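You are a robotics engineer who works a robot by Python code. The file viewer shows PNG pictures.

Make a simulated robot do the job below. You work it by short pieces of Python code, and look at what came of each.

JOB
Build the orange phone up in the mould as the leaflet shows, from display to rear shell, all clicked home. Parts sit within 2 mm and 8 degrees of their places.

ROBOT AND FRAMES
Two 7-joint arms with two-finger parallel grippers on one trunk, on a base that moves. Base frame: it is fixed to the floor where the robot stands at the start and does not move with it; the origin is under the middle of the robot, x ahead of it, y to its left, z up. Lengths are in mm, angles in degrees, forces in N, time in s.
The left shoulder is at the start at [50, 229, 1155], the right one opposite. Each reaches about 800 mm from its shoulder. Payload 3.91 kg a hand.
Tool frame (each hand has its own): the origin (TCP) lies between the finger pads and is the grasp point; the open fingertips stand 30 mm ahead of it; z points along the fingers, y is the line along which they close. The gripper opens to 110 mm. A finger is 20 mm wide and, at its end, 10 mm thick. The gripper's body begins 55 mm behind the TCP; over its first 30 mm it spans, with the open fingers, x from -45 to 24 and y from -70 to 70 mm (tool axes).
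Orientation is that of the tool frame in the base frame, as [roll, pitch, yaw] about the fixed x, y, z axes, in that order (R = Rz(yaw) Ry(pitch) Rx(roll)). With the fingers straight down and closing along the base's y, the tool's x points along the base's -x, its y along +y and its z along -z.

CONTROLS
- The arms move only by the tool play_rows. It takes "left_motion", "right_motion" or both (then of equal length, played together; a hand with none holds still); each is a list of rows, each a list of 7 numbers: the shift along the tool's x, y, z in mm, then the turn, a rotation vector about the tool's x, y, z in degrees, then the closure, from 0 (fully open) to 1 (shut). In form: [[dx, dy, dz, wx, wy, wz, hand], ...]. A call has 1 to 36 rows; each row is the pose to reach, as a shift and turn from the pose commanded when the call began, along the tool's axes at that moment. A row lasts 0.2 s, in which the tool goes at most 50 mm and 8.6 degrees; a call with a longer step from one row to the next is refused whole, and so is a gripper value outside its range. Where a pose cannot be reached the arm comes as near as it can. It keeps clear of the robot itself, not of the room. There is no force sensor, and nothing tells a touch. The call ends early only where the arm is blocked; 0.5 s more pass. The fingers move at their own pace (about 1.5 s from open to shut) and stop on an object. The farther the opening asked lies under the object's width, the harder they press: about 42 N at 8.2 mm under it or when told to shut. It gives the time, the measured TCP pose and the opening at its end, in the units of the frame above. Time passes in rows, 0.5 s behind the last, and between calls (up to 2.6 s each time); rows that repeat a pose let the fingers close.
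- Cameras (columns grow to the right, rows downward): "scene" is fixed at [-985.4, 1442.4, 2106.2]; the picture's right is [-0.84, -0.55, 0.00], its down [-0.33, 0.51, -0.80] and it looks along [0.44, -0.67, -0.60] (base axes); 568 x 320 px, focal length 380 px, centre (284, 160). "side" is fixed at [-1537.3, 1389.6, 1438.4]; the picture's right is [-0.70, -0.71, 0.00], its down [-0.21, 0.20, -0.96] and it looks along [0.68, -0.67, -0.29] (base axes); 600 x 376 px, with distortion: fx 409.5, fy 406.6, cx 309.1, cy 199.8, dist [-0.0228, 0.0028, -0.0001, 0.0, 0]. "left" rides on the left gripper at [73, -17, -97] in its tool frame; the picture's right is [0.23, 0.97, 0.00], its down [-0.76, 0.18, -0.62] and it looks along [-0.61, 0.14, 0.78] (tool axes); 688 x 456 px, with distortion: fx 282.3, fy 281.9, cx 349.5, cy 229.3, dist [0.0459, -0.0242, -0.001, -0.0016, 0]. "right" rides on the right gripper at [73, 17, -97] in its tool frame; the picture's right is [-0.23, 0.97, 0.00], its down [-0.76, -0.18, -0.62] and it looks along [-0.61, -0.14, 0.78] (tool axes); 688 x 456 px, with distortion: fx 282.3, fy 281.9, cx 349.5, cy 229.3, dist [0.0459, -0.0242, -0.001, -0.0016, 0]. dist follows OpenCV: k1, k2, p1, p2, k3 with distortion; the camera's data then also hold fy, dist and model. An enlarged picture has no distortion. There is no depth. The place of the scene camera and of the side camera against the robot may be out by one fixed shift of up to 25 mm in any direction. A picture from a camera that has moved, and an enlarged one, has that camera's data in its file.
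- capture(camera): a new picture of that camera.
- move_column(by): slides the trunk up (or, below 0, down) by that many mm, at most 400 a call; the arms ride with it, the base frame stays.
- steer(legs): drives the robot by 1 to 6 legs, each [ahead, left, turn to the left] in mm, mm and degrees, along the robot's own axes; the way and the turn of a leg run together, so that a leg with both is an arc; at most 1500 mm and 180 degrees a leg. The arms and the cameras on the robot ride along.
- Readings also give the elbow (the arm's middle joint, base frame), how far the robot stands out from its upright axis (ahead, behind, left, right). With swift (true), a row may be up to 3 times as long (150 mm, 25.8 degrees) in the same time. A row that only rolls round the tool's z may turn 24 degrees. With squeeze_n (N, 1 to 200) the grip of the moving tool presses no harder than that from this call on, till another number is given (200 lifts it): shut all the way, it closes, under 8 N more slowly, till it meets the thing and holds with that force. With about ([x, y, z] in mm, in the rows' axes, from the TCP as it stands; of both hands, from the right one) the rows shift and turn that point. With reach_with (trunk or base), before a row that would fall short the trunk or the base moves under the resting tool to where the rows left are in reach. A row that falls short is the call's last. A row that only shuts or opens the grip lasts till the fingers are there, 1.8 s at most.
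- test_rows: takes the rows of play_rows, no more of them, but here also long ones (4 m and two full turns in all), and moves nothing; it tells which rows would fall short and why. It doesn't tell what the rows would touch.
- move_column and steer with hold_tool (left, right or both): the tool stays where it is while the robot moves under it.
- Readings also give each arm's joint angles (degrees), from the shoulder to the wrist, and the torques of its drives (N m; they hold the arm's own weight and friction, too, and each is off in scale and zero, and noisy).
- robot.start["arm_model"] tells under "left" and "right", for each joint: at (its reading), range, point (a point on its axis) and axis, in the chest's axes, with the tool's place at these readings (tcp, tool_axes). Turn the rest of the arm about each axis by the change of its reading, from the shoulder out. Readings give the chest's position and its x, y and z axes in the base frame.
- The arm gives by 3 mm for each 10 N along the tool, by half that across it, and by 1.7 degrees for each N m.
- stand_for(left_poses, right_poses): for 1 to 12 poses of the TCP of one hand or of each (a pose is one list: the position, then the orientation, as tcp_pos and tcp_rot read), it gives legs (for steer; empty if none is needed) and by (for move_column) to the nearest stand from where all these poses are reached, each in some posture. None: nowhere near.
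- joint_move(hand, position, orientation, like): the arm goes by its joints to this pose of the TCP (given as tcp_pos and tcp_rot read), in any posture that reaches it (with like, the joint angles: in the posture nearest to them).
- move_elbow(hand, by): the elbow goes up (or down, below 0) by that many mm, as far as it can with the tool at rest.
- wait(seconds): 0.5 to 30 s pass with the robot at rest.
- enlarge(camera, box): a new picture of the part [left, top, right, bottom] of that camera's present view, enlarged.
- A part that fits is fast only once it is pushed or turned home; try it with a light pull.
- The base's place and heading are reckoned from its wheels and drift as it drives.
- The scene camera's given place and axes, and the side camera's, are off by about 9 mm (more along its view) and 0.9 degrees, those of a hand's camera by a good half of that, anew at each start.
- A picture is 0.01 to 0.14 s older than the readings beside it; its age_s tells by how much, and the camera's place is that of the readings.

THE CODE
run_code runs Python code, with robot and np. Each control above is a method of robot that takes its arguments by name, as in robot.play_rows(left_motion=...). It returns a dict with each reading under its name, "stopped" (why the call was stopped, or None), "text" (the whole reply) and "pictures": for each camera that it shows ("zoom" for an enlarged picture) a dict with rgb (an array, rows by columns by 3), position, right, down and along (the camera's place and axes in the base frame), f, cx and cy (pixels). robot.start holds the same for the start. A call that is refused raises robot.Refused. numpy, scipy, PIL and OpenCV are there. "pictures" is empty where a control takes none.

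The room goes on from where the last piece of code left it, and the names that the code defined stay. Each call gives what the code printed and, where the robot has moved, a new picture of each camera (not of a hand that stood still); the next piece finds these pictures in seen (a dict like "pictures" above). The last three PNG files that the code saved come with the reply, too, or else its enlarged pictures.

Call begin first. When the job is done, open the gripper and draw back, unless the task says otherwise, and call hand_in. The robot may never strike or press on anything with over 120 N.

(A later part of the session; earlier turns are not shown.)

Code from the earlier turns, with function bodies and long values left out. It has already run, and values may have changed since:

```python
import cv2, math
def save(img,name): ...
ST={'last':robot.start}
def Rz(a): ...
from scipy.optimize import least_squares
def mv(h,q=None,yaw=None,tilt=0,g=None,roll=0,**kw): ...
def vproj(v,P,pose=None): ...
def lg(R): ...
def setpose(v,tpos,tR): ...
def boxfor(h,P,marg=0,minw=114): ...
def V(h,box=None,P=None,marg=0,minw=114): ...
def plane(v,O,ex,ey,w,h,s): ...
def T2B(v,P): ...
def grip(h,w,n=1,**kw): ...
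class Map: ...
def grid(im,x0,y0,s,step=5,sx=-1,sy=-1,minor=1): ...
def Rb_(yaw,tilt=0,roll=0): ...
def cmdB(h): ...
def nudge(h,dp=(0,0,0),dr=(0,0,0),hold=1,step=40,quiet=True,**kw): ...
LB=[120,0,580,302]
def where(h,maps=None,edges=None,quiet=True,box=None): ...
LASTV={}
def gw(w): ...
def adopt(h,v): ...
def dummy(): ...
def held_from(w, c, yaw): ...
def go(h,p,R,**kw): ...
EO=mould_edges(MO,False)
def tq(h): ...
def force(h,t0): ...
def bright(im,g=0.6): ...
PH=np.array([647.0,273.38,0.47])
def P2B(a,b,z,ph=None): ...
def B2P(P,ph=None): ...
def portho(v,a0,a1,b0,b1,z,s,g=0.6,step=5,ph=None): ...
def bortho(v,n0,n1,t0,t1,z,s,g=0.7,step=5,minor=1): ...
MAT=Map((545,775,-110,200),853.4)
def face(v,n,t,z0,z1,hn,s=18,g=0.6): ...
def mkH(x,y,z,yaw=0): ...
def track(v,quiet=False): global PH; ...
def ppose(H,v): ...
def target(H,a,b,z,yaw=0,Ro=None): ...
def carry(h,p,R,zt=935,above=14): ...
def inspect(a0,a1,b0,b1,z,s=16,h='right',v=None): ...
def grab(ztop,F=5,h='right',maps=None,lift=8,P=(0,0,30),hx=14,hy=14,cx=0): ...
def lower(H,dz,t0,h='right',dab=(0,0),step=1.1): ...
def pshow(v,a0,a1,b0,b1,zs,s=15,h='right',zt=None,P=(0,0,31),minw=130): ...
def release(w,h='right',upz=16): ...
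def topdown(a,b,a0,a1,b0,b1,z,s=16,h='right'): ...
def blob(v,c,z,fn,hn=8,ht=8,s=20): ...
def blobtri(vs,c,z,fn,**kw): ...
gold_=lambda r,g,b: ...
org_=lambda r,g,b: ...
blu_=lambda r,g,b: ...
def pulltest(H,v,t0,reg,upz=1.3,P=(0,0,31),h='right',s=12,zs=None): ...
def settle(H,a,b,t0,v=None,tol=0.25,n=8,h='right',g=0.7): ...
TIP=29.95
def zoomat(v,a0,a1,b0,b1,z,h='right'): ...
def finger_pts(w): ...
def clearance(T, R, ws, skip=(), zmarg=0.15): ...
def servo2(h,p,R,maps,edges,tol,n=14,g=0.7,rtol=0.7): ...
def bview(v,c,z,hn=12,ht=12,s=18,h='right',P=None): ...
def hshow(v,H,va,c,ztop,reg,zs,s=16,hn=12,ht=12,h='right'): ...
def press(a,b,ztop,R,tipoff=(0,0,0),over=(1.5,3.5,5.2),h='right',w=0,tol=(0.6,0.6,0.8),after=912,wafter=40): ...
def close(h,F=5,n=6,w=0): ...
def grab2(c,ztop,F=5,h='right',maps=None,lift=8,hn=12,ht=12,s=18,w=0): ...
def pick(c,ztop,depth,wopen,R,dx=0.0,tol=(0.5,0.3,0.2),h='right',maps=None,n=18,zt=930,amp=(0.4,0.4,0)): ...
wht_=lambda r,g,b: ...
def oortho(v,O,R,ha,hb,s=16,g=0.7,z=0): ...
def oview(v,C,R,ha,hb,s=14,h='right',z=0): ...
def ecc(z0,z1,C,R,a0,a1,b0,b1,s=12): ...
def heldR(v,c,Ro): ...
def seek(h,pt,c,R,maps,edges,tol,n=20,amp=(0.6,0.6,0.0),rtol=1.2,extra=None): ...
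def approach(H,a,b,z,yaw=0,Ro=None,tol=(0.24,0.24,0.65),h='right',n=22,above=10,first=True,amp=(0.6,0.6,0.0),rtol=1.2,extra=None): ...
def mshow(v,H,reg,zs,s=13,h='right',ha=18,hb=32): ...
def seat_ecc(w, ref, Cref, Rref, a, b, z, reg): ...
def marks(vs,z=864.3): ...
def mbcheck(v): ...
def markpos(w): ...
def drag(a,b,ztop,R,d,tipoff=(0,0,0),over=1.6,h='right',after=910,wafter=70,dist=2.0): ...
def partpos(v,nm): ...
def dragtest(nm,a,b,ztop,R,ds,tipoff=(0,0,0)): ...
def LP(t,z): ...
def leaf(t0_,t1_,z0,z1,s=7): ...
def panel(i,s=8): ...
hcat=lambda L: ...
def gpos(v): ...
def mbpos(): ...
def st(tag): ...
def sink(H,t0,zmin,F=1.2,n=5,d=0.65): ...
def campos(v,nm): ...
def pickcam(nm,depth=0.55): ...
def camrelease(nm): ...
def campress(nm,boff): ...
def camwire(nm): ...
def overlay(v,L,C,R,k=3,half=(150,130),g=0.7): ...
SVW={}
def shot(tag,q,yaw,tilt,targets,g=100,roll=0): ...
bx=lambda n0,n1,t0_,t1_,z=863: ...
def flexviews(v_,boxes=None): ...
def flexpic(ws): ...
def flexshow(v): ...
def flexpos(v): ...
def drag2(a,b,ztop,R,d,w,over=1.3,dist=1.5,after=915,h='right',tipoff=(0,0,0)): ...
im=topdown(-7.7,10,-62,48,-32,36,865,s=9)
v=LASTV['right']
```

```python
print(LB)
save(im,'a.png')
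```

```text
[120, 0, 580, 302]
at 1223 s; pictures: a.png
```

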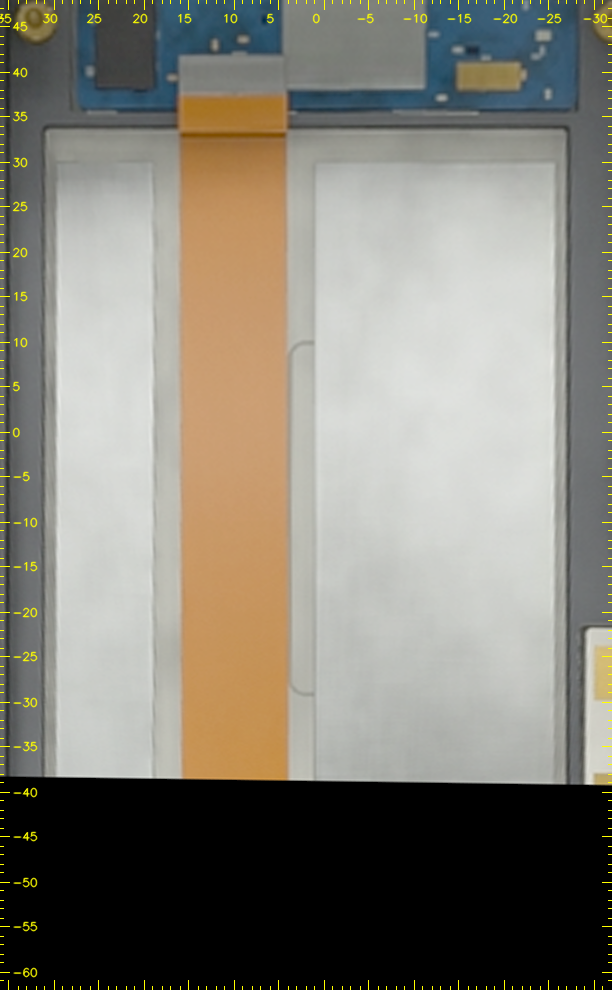

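```python
from scipy.ndimage import binary_fill_holes
half=lambda r,g,b:r>0.5*(np.percentile(r,90)+np.percentile(r,10))
def hole(fn): return lambda r,g,b:(lambda k:binary_fill_holes(k)&~k)(cv2.morphologyEx(fn(r,g,b).astype('u1'),cv2.MORPH_CLOSE,np.ones((3,3),'u1'))>0)
yel=lambda r,g,b:(r>1.3*b)&(r>g)&(g>1.15*b)
LM={'spk':[(-65.3,25.5,867.9),lambda r,g,b:r>1.45*g,6.6,6.2,None],
    'mot':[(-56.2,-18.5,866.5),lambda r,g,b:(b>1.6*r)&(b>40),4,4,None],
    'jack':[(-62.1,-28,868.0),lambda r,g,b:(r>g)&(r>1.4*b),2,3.8,None],
    'ant1':[(-40.5,-31.1,866.85),yel,3.8,2.3,None],'ant2':[(-26.9,-31.1,866.85),yel,3.8,2.3,None],
    'ear':[(70.25,-24,866.85),half,3.2,6.9,None],
    'red':[(69.25,2,869.5),hole(lambda r,g,b:r>1.45*g),4,4,None],
    'blue':[(69.25,12.5,869.5),hole(lambda r,g,b:(b>1.45*r)&(b>70)),4.8,4.8,None],
    'gold':[(69.25,25,869.5),hole(lambda r,g,b:(r>1.45*b)&(g>1.25*b)),5.8,5.8,None]}
def inview(v,P,m=3):
    uv=vproj(v,np.array(P,float)); return (uv[...,0]>m).all() and (uv[...,0]<v['rgb'].shape[1]-m).all() and (uv[...,1]>m).all() and (uv[...,1]<v['rgb'].shape[0]-m).all()
def lmobs(v,h='right',names=None):
    out={}
    for grp,reg in ((('spk','mot','jack','ant1','ant2'),(-73,-22,-34,33)),(('ear','red','blue','gold'),(62,77,-33,32))):
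        grp=[k for k in grp if names is None or k in names]
        if not grp: continue
        w=zoomat(v,*reg,867.5,h)
        for k in grp:
            P,fn,hn,ht,ar=LM[k]; c=P2B(*P)
            if not inview(w,[c+[i*hn,j*ht,0] for i in (-1,1) for j in (-1,1)]): continue
            r_=blob(w,c[:2],P[2],fn,hn=hn,ht=ht)
            if r_ is not None: out[k]=(r_[0],r_[1],w['pos'])
    return out
LO=[]
for q,yaw,tilt in (((700,275,940),13,-12),((625,275,950),13,-12),((690,285,925),0,0),((640,215,935),-90,0),((650,260,930),0,0)):
    mv('right',q,yaw,tilt,g=0.0,hold=3,quiet=True); v=where('right',[MAT],EO); track(v); adopt('right',v); o=lmobs(v)
    LO.append({k:(B2P(x[0]),x[1],B2P(x[2])) for k,x in o.items()}); print({k:np.round(np.r_[x[0][:2],x[1]],2).tolist() for k,x in LO[-1].items()})
dummy()
```

```text
frame [646.83 274.2    0.49] n 60 med 0.047
{'ant2': [-26.7, -31.28, 20.36], 'ear': [70.29, -24.05, 53.28], 'red': [69.39, 1.92, 7.54], 'blue': [69.4, 12.41, 18.7], 'gold': [69.4, 24.94, 34.29]}
  frame [646.84 274.19   0.5 ] n 76 med 0.069
{'spk': [-65.21, 25.49, 115.41], 'mot': [-56.2, -18.55, 30.76], 'jack': [-61.96, -28.09, 13.92], 'ant1': [-40.71, -31.23, 20.43], 'ant2': [-26.7, -31.32, 19.99], 'ear': [70.35, -24.05, 53.8], 'red': [69.52, 1.95, 7.14], 'blue': [69.58, 12.46, 17.58], 'gold': [69.55, 24.98, 33.3]}
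  frame [646.82 274.2    0.48] n 59 med 0.013
{'ant1': [-40.65, -31.18, 21.16], 'ant2': [-26.64, -31.29, 21.44], 'ear': [70.24, -23.97, 53.45], 'red': [69.36, 1.99, 7.51], 'blue': [69.39, 12.48, 18.34], 'gold': [69.36, 24.98, 34.23]}
  frame [646.79 274.18   0.48] n 49 med 0.019
{'spk': [-65.22, 25.51, 117.9], 'mot': [-56.24, -18.49, 31.28], 'jack': [-61.92, -27.97, 12.66], 'ant1': [-40.72, -31.16, 19.78], 'ant2': [-26.71, -31.25, 20.08], 'ear': [70.25, -23.95, 54.22]}
  frame [646.9  274.24   0.48] n 77 med 0.068
{'mot': [-56.18, -18.48, 30.88], 'jack': [-61.93, -27.99, 14.34], 'ant1': [-40.69, -31.15, 19.97], 'ant2': [-26.69, -31.25, 19.99], 'ear': [70.11, -24.02, 53.48], 'red': [69.28, 1.94, 7.2], 'blue': [69.3, 12.43, 18.09], 'gold': [69.28, 24.93, 33.42]}
at 1233 s; pictures: scene, right, side
```

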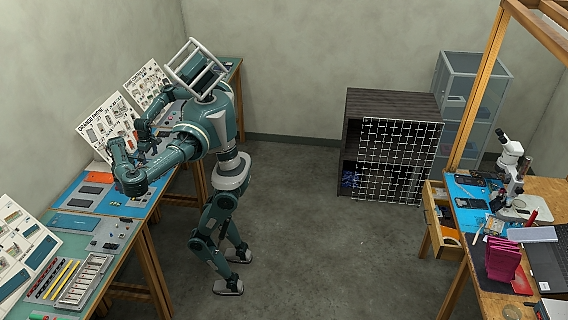

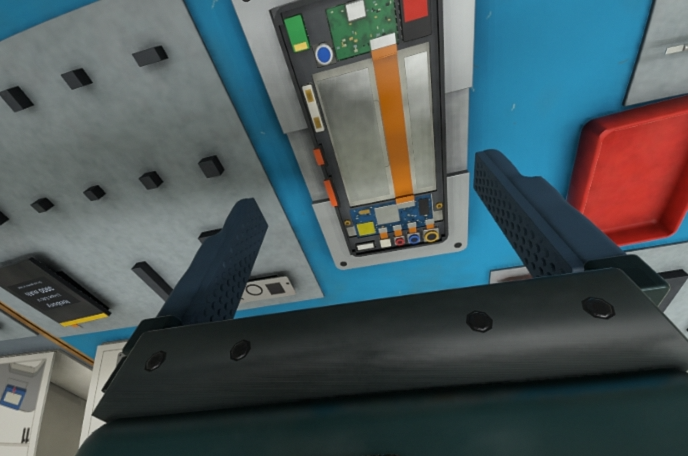

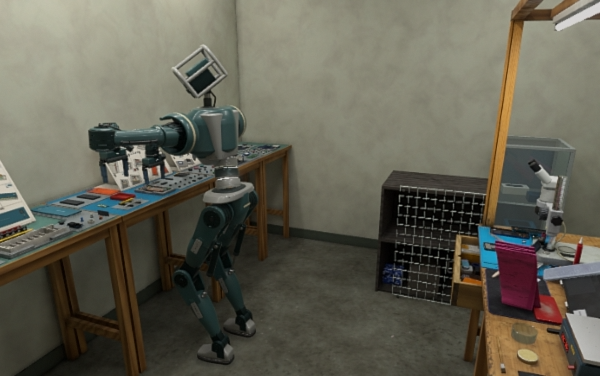

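```python
for k in LM:
    A_=np.array([np.r_[o[k][0],o[k][1]] for o in LO if k in o]); m_=A_.mean(0); LM[k][0]=tuple(m_[:3]); LM[k][4]=np.median(A_[:,3])
for k in ('red','blue','gold'): LM[k][0]=(69.25,LM[k][0][1],869.65)
track_edges=track
def track(v,quiet=False):
    global PH
    o=lmobs(v,v['h']); o={k:x for k,x in o.items() if abs(x[1]/LM[k][4]-1)<0.11}
    if not o: print('  track: no landmarks'); return PH
    ph=np.array(PH,float)
    f=lambda x:np.r_[np.concatenate([(P2B(*LM[k][0],x)-o[k][0])[:2] for k in o]),(x-ph)*[.03,.03,.25]]
    s=least_squares(f,ph,loss='cauchy',f_scale=0.2); PH=s.x
    if not quiet: print('  frame',PH,list(o),'max %.2f'%abs(s.fun).max())
    return PH
track(v)
BT={'bn':bx(678,700,-70,-5),'bf':bx(752,778,-70,-5),'tab':bx(760,778,-68,-48),'all':bx(678,778,-70,-5)}
mv('right',(690,100,950),13,-12,g=0.0,quiet=True)
v=shot('btop',(750,-37,940),13,-12,BT,g=110)
save(np.hstack([bortho(SVW['btop','all'],674,782,-76,2,865.5,8),cv2.resize(bortho(SVW['btop','tab'],758,780,-70,-46,865,30),None,fx=864/660,fy=864/660)[:864]]),'a.png')
v=shot('bside',(712,-15,912),-90,25,{'n':bx(678,704,-12,-4),'f':bx(754,780,-12,-4),'tab':bx(760,778,-68,-48),'m':bx(690,765,-12,-4)},g=110)
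save(np.vstack([np.hstack([face(SVW['bside','f'],768,-7.5,854,872,12,s=26),face(SVW['bside','n'],690,-8,854,872,12,s=26)]),face(SVW['bside','m'],728,-7.8,852,870,39,s=16)]),'b.png')
```

```text
frame [646.85 274.24   0.47] ['mot', 'jack', 'ant1', 'ant2', 'ear', 'red', 'blue', 'gold'] max 0.09
btop True [749.61 -35.74 940.67] [ 693.01  -36.78 1050.88]
bside True [712.24 -16.   912.21] [724.15  94.38 967.22]
at 1239 s; pictures: scene, right, side, a.png, b.png
```

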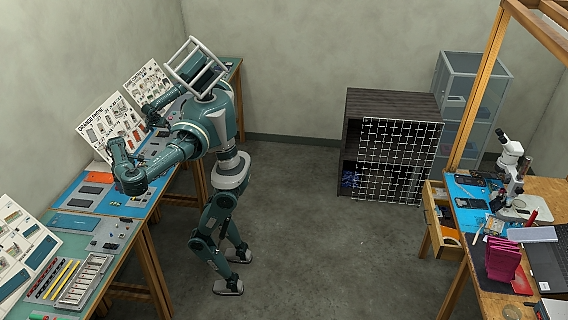

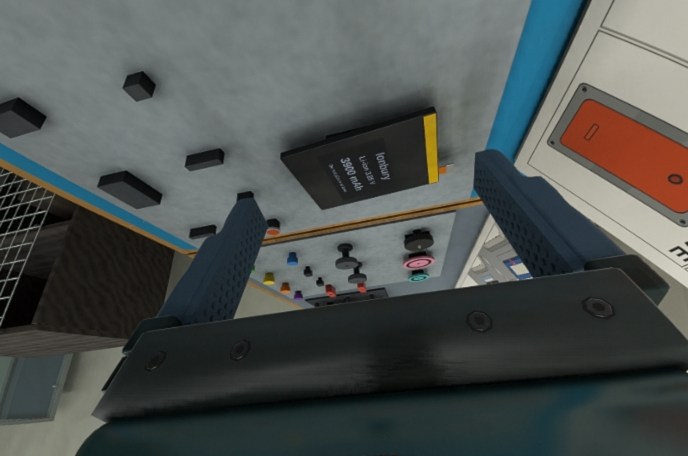

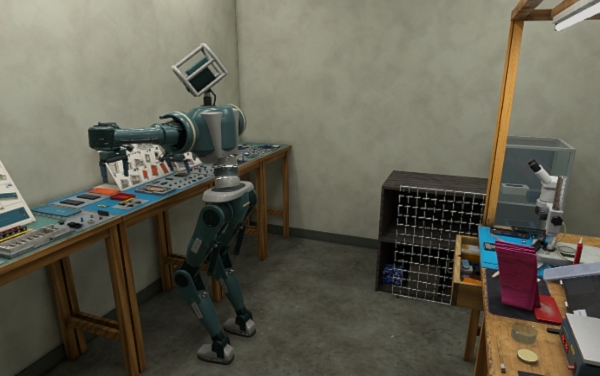

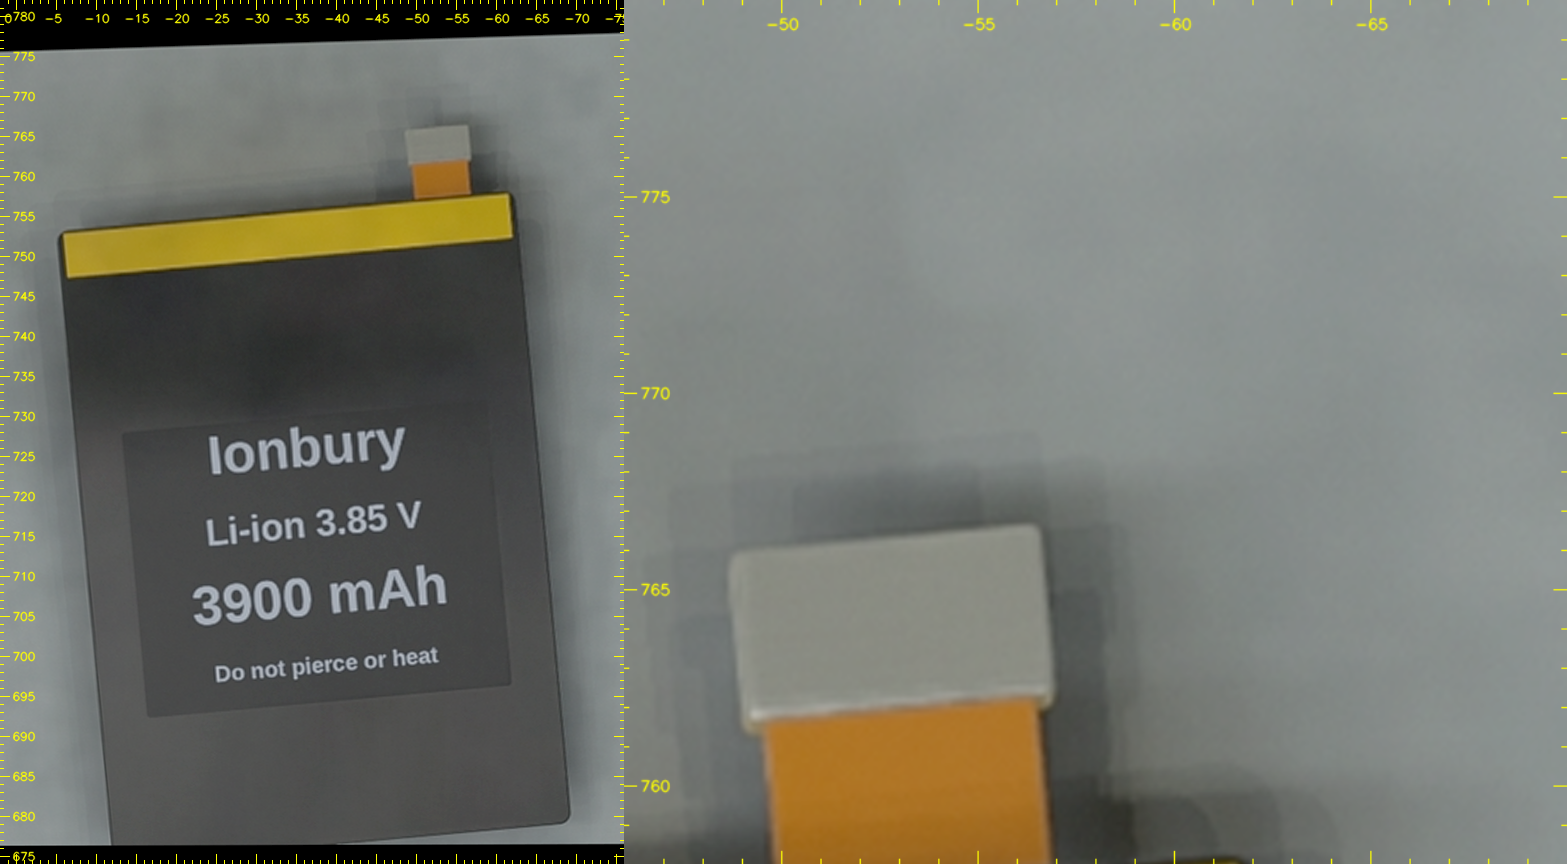

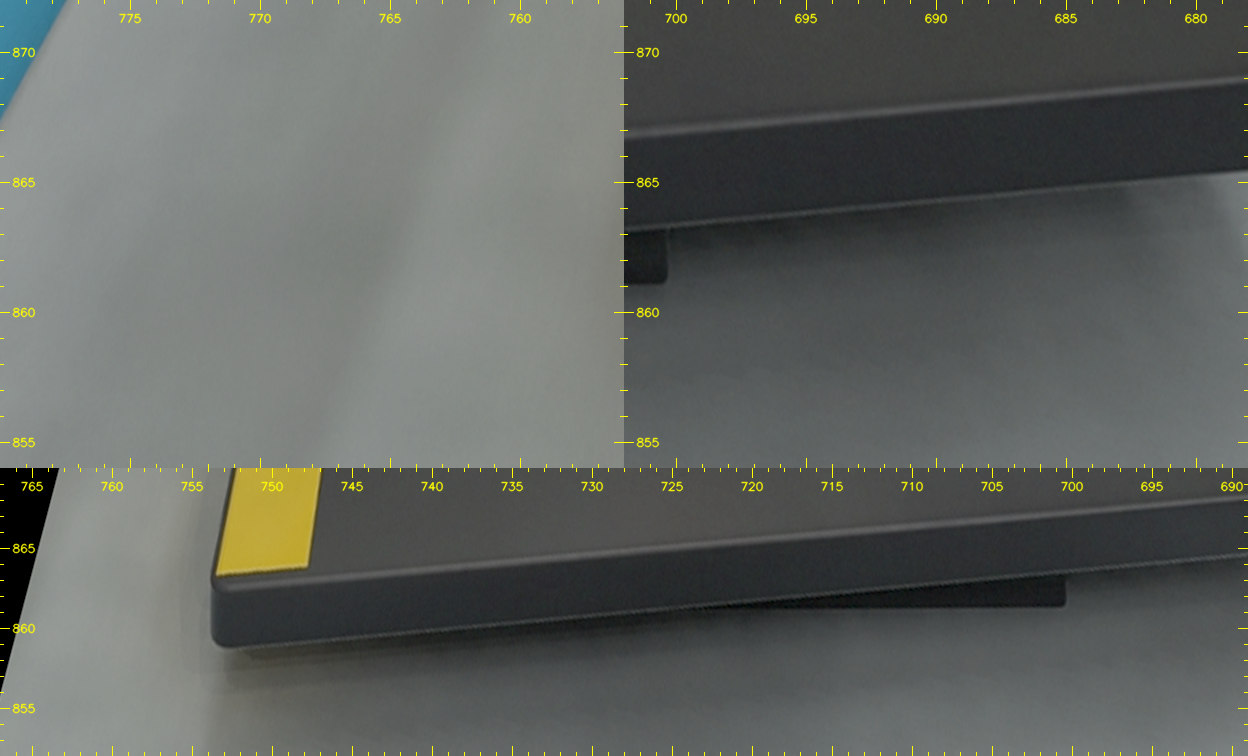

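```python
from scipy.ndimage import gaussian_filter1d as gf
def rectfit(v,x,z,pol=1,rad=1.5,cr=4,skip=None,ch=None,quiet=False,fix=None):
    # x=(cn,ct,yaw,L,W); pol=+1: brighter outside
    x=np.array(x,float)
    for r_ in (rad,0.6):
        R=Rz(x[2]); pts=[]
        for ax,sg in ((0,1),(0,-1),(1,1),(1,-1)):
            hl=x[4-ax]/2
            for u in np.linspace(-hl+cr,hl-cr,max(5,int(hl/1.5))):
                p=np.zeros(3); p[ax]=sg*x[3+ax]/2; p[1-ax]=u; N=np.zeros(3); N[ax]=sg
                if skip and skip(p): continue
                P=np.array([x[0],x[1],z])+R@p; Nn=R@N; ss=np.arange(-r_-.5,r_+.51,0.04)
                G=P+ss[None,:,None]*Nn+np.linspace(-.7,.7,5)[:,None,None]*np.array([-Nn[1],Nn[0],0])
                if not inview(v,G): continue
                uv=vproj(v,G).astype('f4'); I=cv2.remap(v['rgb'].astype('f4'),uv[...,0],uv[...,1],cv2.INTER_LINEAR).mean(0); I=I.mean(1) if ch is None else ch(I)
                d=gf(I,2.5,order=1)*pol; j=12+np.argmax(d[12:-12])
                if d[j]>0.5 and 12<j<len(ss)-13: pts.append((P+Nn*ss[j],ax,sg))
        P=np.array([p[0] for p in pts]); ax=np.array([p[1] for p in pts]); sg=np.array([p[2] for p in pts]); x0=x.copy()
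        f=lambda y:np.r_[((P-[y[0],y[1],z])@Rz(y[2]))[np.arange(len(P)),ax]*sg-y[3+ax]/2,(y-x0)*np.array([.01,.01,.01,.01,.01] if fix is None else fix)]
        s=least_squares(f,x,loss='cauchy',f_scale=0.15); x=s.x
    if not quiet: print('  rect',x,'n',[int(((ax==a_)&(sg==s_)).sum()) for a_ in (0,1) for s_ in (1,-1)],'med %.3f'%np.median(abs(s.fun)))
    return x
mv('right',(712,-30,950),-90,0,quiet=True)
v=shot('btop2',(752,-37,940),13,-21,{'all':bx(671,770,-72,-3)},g=110)
BA_=rectfit(SVW['btop2','all'],(716.3,-37.2,5.1,79.3,57),865.2,skip=lambda p:p[0]>30 and -26<p[1]<-14)
Rb5=Rz(BA_[2]); Cb=np.array([BA_[0],BA_[1],865.2])
save(oortho(SVW['btop2','all'],Cb,Rb5,52,33,s=9),'a.png')
ims=[grid(bright(plane(SVW['bside',k_],Cb+Rb5@np.array([a1_,BA_[4]/2,4]),-Rb5[:,0],(0,0,-1),l_,14,s_),0.6),a1_,869.2,s_) for k_,a1_,l_,s_ in (('m',44,70,18),)]
w=SVW['bside','tab']; ims.append(grid(bright(plane(w,Cb+Rb5@np.array([52,-16,4]),-Rb5[:,0],(0,0,-1),42,10,30),0.6),52,869.2,30))
save(np.vstack(ims),'b.png')
```

```text
btop2 True [752.41 -36.48 939.31] [ 713.47  -32.62 1056.86]
  rect [716.18 -37.23   5.15  79.68  57.82] n [15, 19, 26, 26] med 0.020
at 1244 s; pictures: scene, right, side, a.png, b.png
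```

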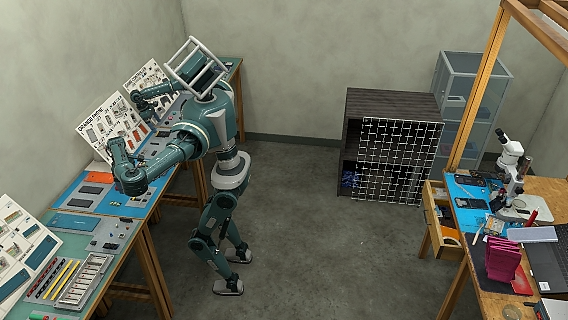

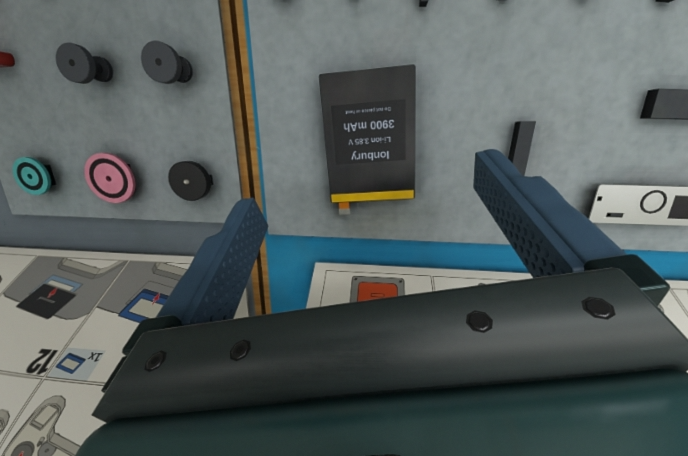

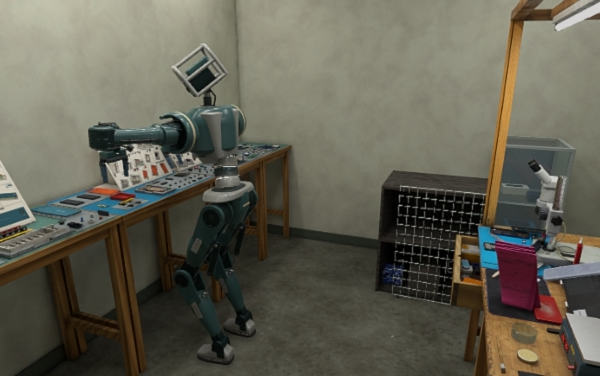

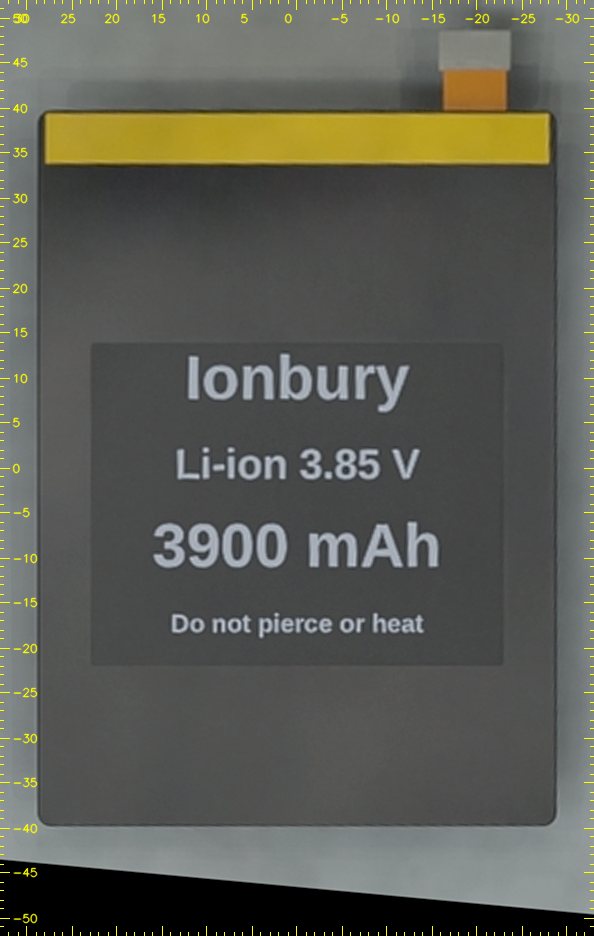

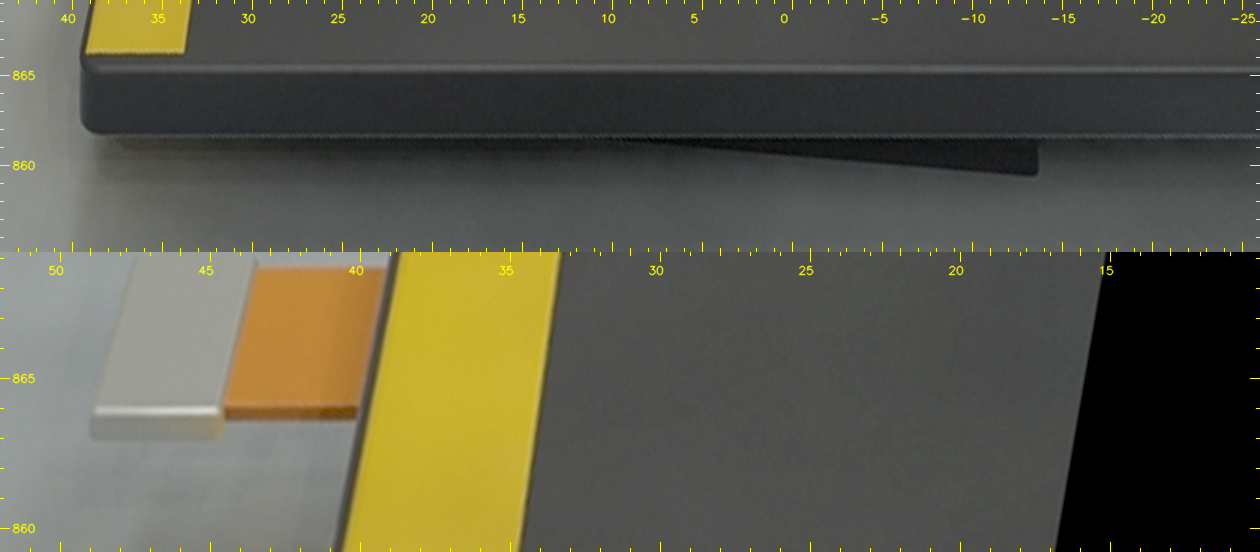

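```python
BA_=rectfit(SVW['btop2','all'],BA_,865.2,skip=lambda p:p[0]>30 and -26<p[1]<-14)
Cb=np.array([BA_[0],BA_[1],865.4]); Rbat=Rb_(-90+BA_[2],0)
mv('right',(716,-37,950),-45,0,g=gw(88),quiet=True)
go('right',(716,-37,940),Rbat,g=gw(88),quiet=True)
v=pick(Cb[:2],865.4,1.3,88,Rbat,dx=0,tol=(0.4,0.7,0.25),n=24)
w,im=oview(v,Cb,Rb5,50,32,s=9); save(im,'a.png'); wB0=w
print(ecc(SVW['btop2','all'],w,Cb,Rb5,-22,38,-24,24,s=8))
```

```text
rect [716.18 -37.23   5.15  79.68  57.82] n [15, 19, 26, 26] med 0.017
  hover [716.12 -37.61 900.09] e [-0.08  0.36 -0.04] [-0.11  0.09 -0.09] w 88.6
  at 12 [716.31 -36.73 894.25] e [-0.27 -0.4  -0.2 ] [ 0.23 -0.01  0.09] depth 1.10
{'da': np.float64(0.05), 'db': np.float64(0.11), 'yaw': np.float32(0.01), 'sa': np.float32(1.0016), 'sb': np.float32(1.0003), 'cc': 0.98}
at 1257 s; pictures: scene, right, side, a.png
```

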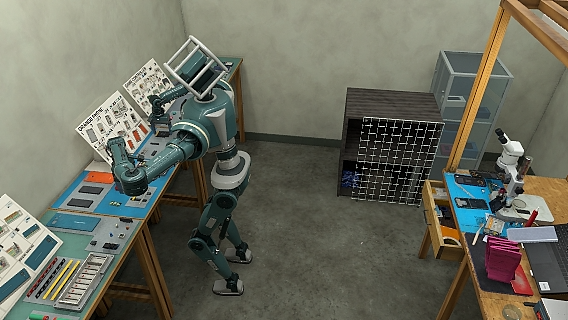

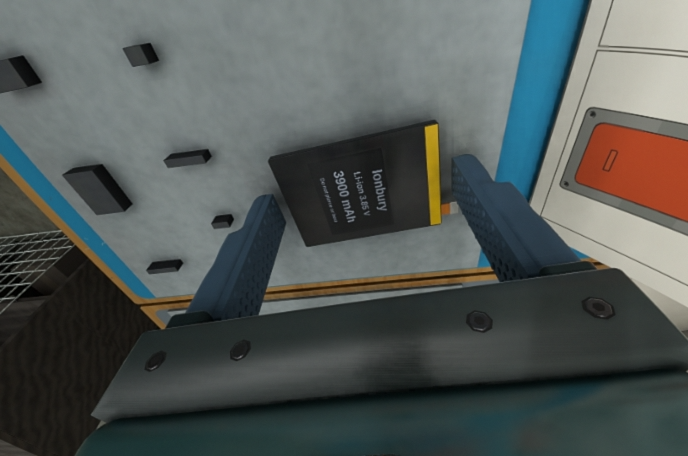

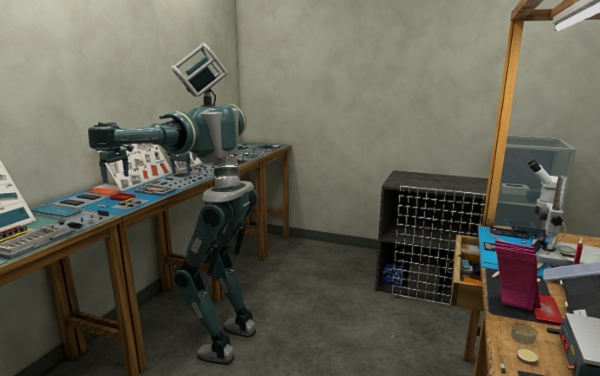

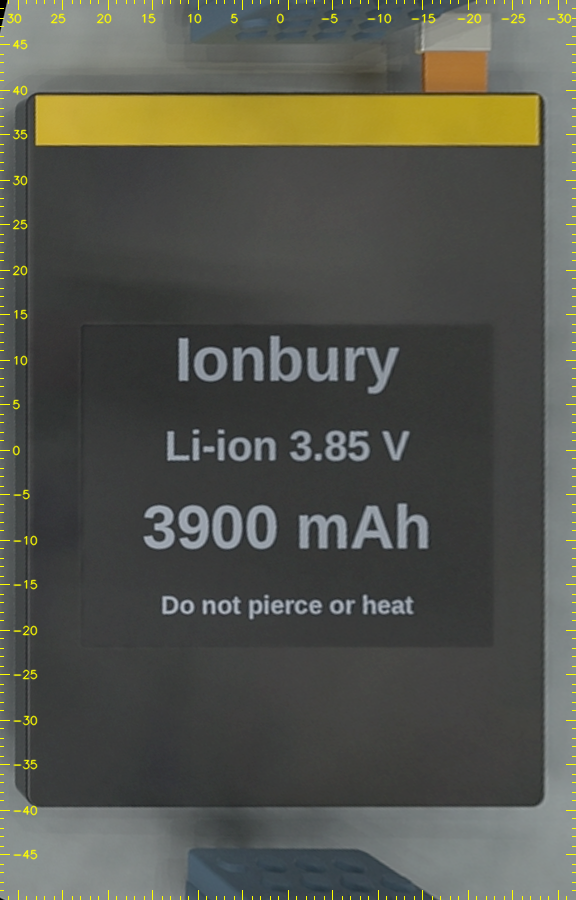

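```python
close('right',7); va=where('right',[MAT],[]); wB1,i1=oview(va,Cb,Rb5,50,32,s=7)
BBX=boxfor('right',[Cb+Rb5@np.array([i*50,j*32,0]) for i in (-1,1) for j in (-1,1)])
print(ecc(SVW['btop2','all'],wB1,Cb,Rb5,-22,38,-24,24,s=8))
nudge('right',(0,0,8),step=2.0); wB2=V('right',BBX); setpose(wB2,va['T'],va['TR'])
print(ecc(SVW['btop2','all'],wB2,Cb,Rb5,-22,38,-24,24,s=8),ST['last']['right_grip_width'],va['T'])
save(np.hstack([i1,oortho(wB2,Cb,Rb5,50,32,s=7)]),'a.png')
```

```text
closed w 79.7
{'da': np.float64(0.41), 'db': np.float64(0.07), 'yaw': np.float32(-0.08), 'sa': np.float32(1.0014), 'sb': np.float32(0.9999), 'cc': 0.98}
{'da': np.float64(0.68), 'db': np.float64(0.76), 'yaw': np.float32(-0.5), 'sa': np.float32(0.9392), 'sb': np.float32(0.9501), 'cc': 0.49} 63.9 [716.35 -36.98 894.19]
at 1261 s; pictures: scene, right, side, a.png
```

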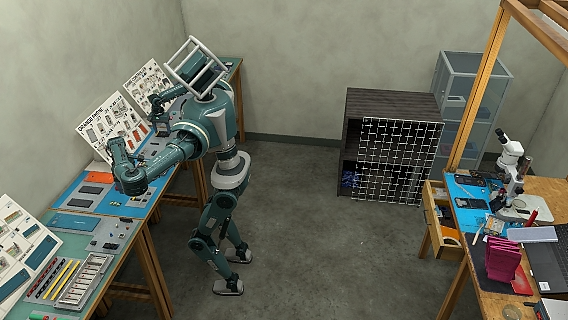

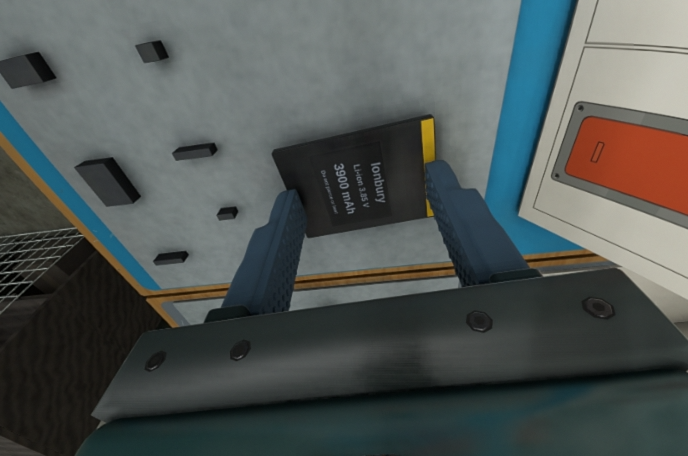

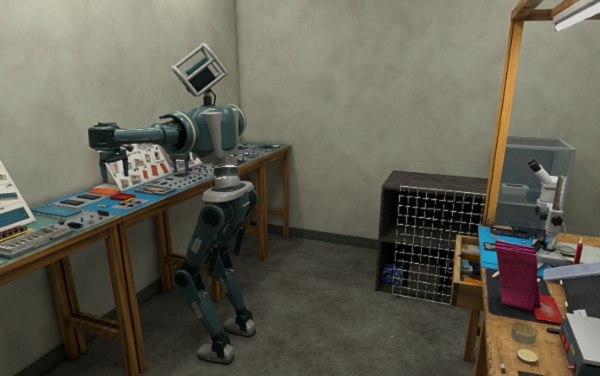

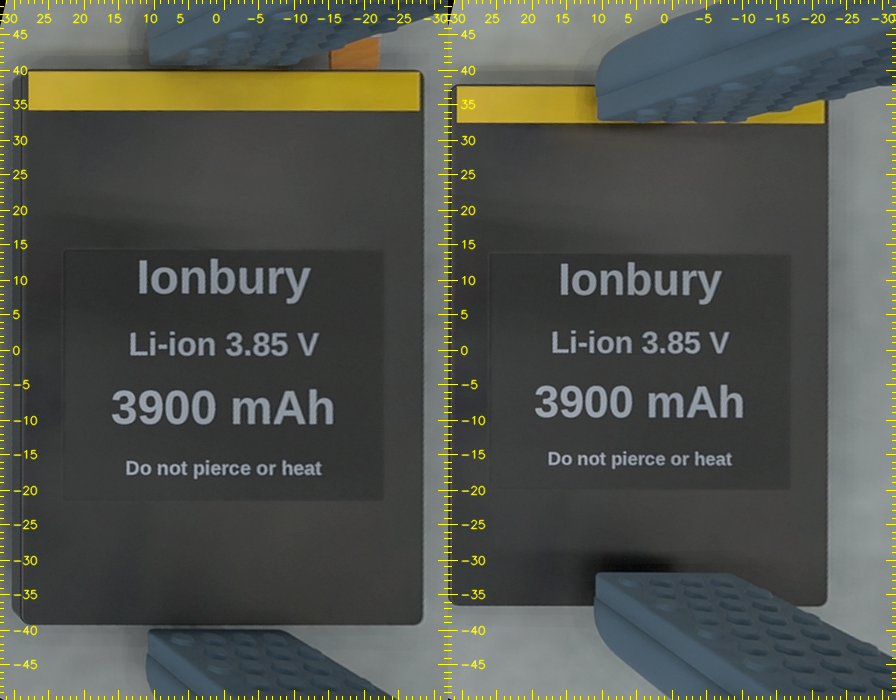

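```python
grip('right',88,3); v=where('right',[MAT],[]); adopt('right',v); w,_=oview(v,Cb,Rb5,50,32,s=7)
e_=ecc(SVW['btop2','all'],w,Cb,Rb5,-22,38,-24,24,s=8); print(e_)
c_=Cb+Rb5@np.array([e_['da'],e_['db'],0]); Rbat=Rb_(-90+BA_[2]+float(e_['yaw']),0)
pt=np.array([0,0.15,TIP]); g_=c_-[0,0,1.9]
go('right',g_-Rbat@pt+[0,0,0.5],Rbat,step=3,hold=1,quiet=True)
v,ok,i=seek('right',pt,g_,Rbat,[MAT],[],np.array((0.35,0.6,0.22)),24,(0.4,0.4,0),0.7); print(ok,i,g_-T2B(v,pt))
close('right',14); va=where('right',[MAT],[]); wB1,i1=oview(va,Cb,Rb5,50,32,s=7); eB=ecc(SVW['btop2','all'],wB1,Cb,Rb5,-22,38,-24,24,s=8); print(eB,va['T'],'depth',865.4-T2B(va,pt)[2])
BBX=boxfor('right',[Cb+Rb5@np.array([i*50,j*32,0]) for i in (-1,1) for j in (-1,1)])
def bslip():
    w=V('right',BBX); setpose(w,va['T'],va['TR']); print('  slip',{k:float(x) for k,x in ecc(wB1,w,Cb,Rb5,-22,38,-24,24,s=8).items()},ST['last']['right_grip_width']); return w
nudge('right',(0,0,2.5),step=1.3); wB2=bslip()
nudge('right',(0,0,0),hold=10); wB2=bslip()
save(np.hstack([i1,oortho(wB2,Cb,Rb5,50,32,s=7)]),'a.png')
```

```text
{'da': np.float64(-0.18), 'db': np.float64(0.07), 'yaw': np.float32(-0.14), 'sa': np.float32(1.0014), 'sb': np.float32(0.9997), 'cc': 0.98}
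True 3 [-0.28 -0.06 -0.02]
  closed w 79.6
{'da': np.float64(0.26), 'db': np.float64(0.04), 'yaw': np.float32(-0.13), 'sa': np.float32(1.0016), 'sb': np.float32(0.9999), 'cc': 0.98} [715.91 -37.11 893.44] depth 1.904533139721707
  slip {'da': 0.0, 'db': 0.0, 'yaw': -0.0, 'sa': 1.0, 'sb': 1.0, 'cc': 1.0} 79.6
  slip {'da': -0.0, 'db': 0.0, 'yaw': -0.0, 'sa': 1.0, 'sb': 1.0, 'cc': 1.0} 79.6
at 1273 s; pictures: scene, right, side, a.png
```

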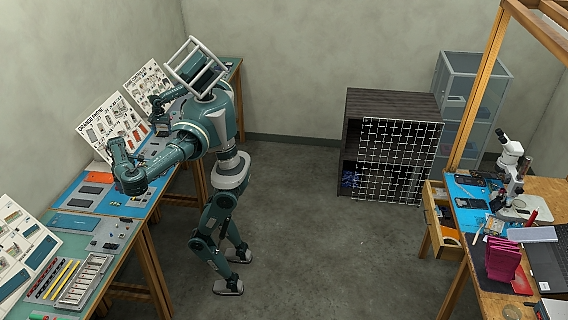

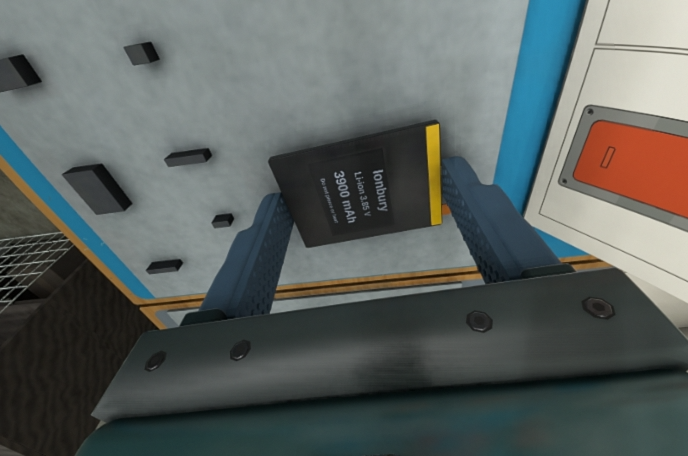

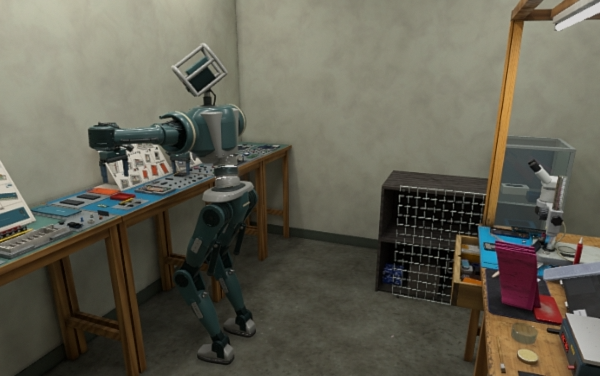

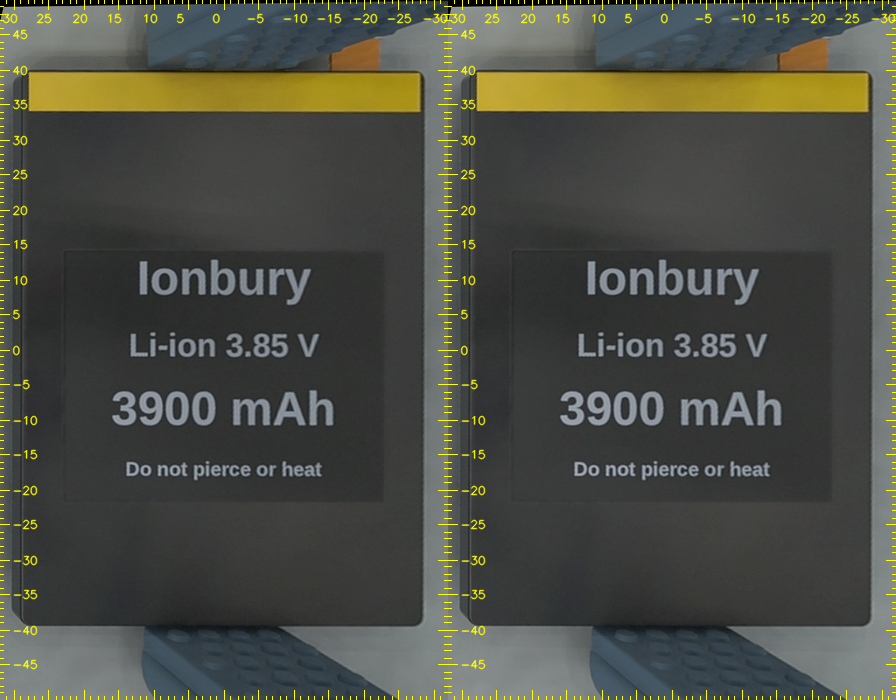

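```python
nudge('right',(0,0,7),step=2.5); wB2=bslip()
u=dict(wB1); M_=Rz(0.5); u['R']=wB1['R']@M_.T; u['pos']=Cb+M_@(wB1['pos']-Cb)   # as if the part had turned +0.5
sg=np.sign(ecc(wB1,u,Cb,Rb5,-22,38,-24,24,s=8)['yaw']); print('sign',sg)
cb=Cb+Rb5@np.array([eB['da'],eB['db'],-4.0]); HBa=held_from(va,cb,BA_[2]+sg*float(eB['yaw'])); print(HBa[0],lg(HBa[1]))
p,R=target(HBa,-7.7,2.0,868.0)
carry('right',p,R,zt=925,above=6)
v=where('right',[MAT],EO); track(v); adopt('right',v); wB2=bslip(); print(ppose(HBa,v)); dummy()
```

```text
slip {'da': 0.0, 'db': -0.0, 'yaw': -0.0, 'sa': 1.0, 'sb': 1.0, 'cc': 1.0} 79.6
sign 1.0
[-0.07  0.22 32.05] [-126.9  -127.03   -0.5 ]
  frame [646.78 274.38   0.49] ['spk', 'red', 'blue', 'gold'] max 0.07
  slip {'da': -0.0, 'db': 0.01, 'yaw': 0.009999999776482582, 'sa': 1.0002000331878662, 'sb': 0.9997000098228455, 'cc': 0.99} 79.6
(array([ -8.08,   0.92, 873.54]), array([ 0.14, -0.05,  0.13]))
at 1278 s; pictures: scene, right, side
```

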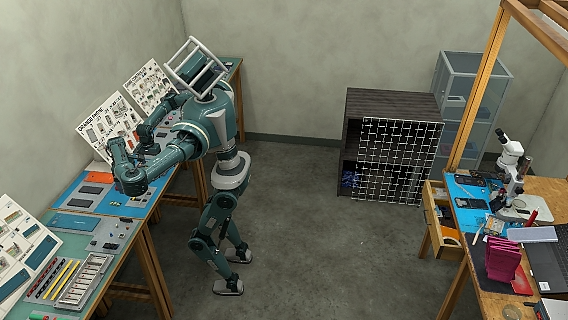

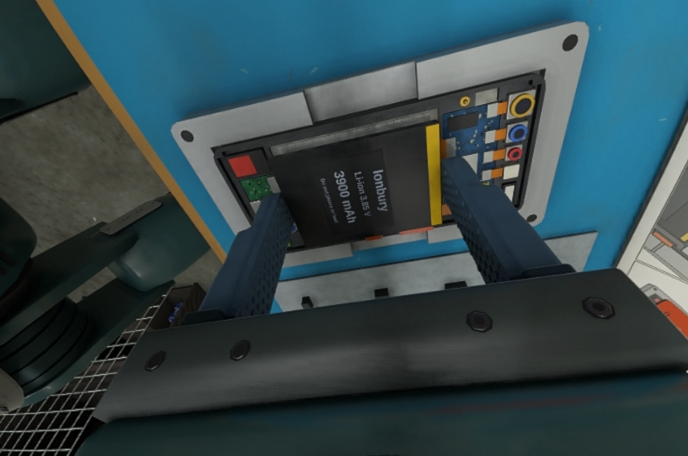

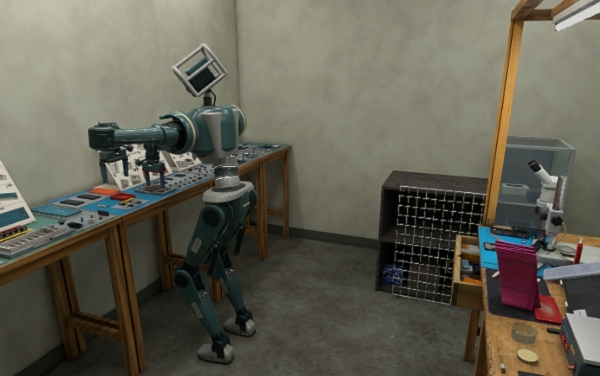

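```python
p,R=target(HBa,-7.7,2.0,867.4); go('right',p+[0,0,0.7],R,step=3,hold=1,quiet=True)
v,ok=approach(HBa,-7.7,2.0,867.3,tol=(0.3,0.2,0.6),n=30,rtol=(0.5,0.45,0.2),amp=(0.4,0.35,0),first=False)
t0=tq('right')
def batshow(v):
    z=ppose(HBa,v)[0][2]
    w1=zoomat(v,22,42,16,36,866); w2=zoomat(v,-58,-38,16,36,866)
    save(np.vstack([np.hstack([portho(w1,24,42,16,38,q,18,g=0.45) for q in (865.25,z,z+4)]),np.hstack([portho(w2,-56,-38,16,38,q,18,g=0.45) for q in (865.25,z,z+4)])]),'a.png')
batshow(v)
```

```text
aligned 22 [ -7.93   2.02 867.33] [ 0.21  0.11 -0.19] PH [646.77 274.41   0.52]
at 1290 s; pictures: scene, right, side, a.png
```

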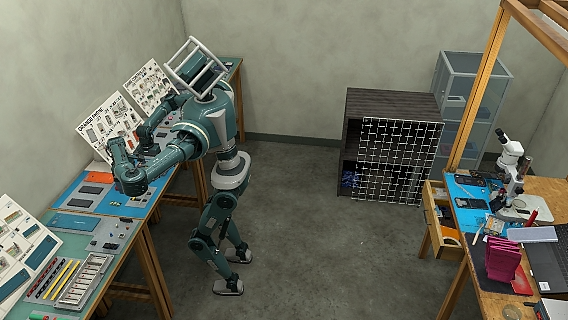

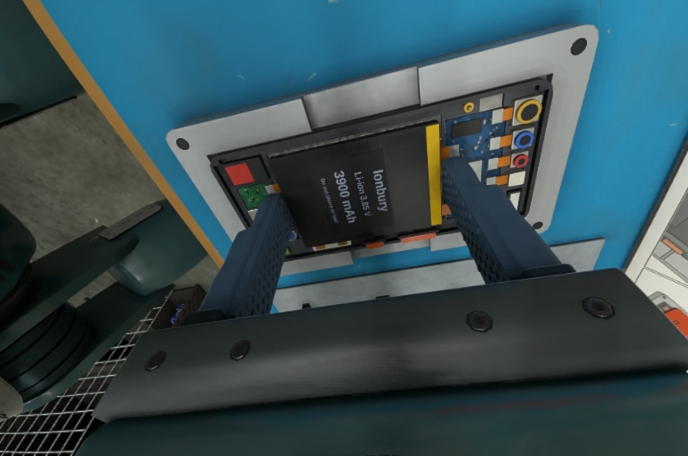

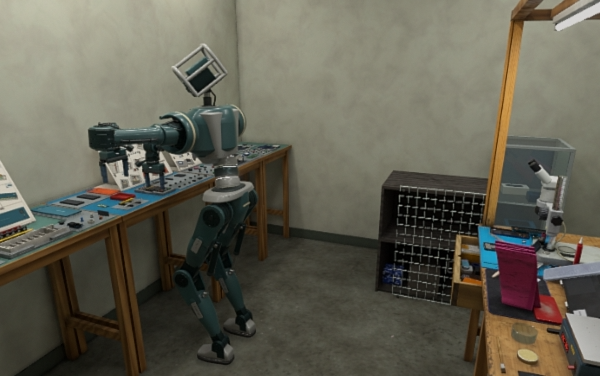

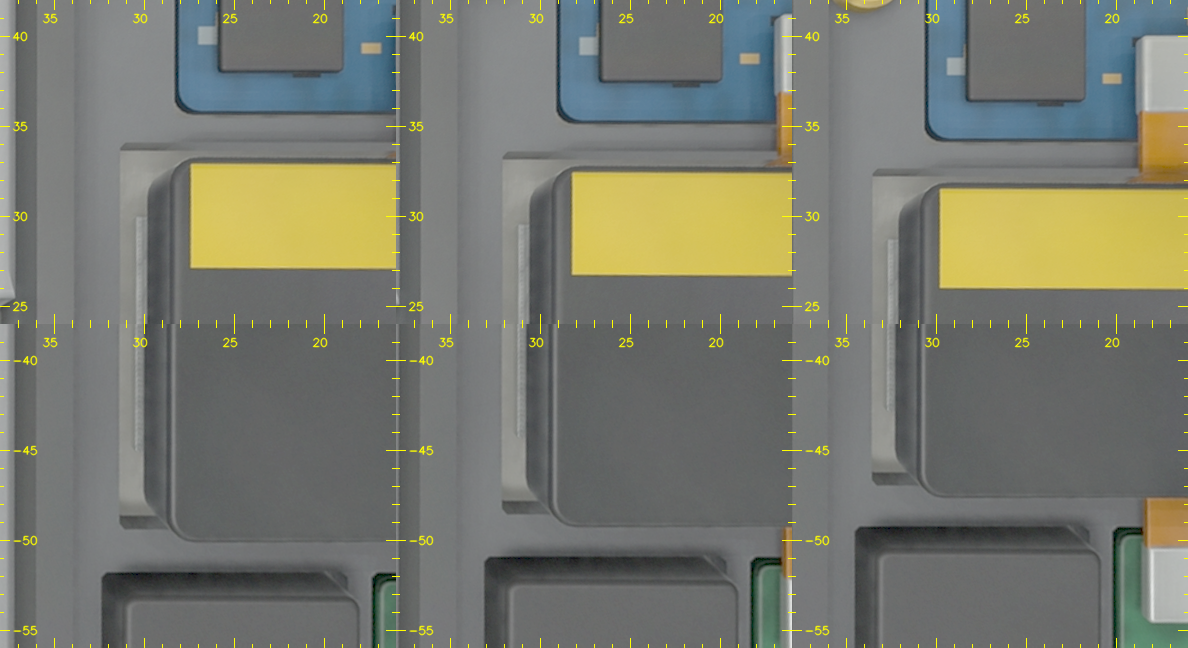

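```python
v=lower(HBa,1.3,t0,dab=(0.1,0.05)); q,r_=ppose(HBa,v)
if abs(q[0]+7.7)<0.5 and abs(q[1]-2.05)<0.3:
    v=lower(HBa,1.2,t0)
track(v); print(ppose(HBa,v)); batshow(v)
```

```text
lowered [ -7.9    1.94 866.01] [ 0.29  0.13 -0.23] F [-0.21 -0.12  0.33]
  lowered [ -7.9    1.87 864.86] [ 0.34  0.18 -0.22] F [-0.04 -0.09  0.03]
  frame [646.78 274.32   0.48] ['spk', 'ant1', 'ant2', 'red', 'blue', 'gold'] max 0.05
(array([ -7.92,   1.96, 864.86]), array([ 0.34,  0.18, -0.18]))
at 1291 s; pictures: scene, side, a.png
```

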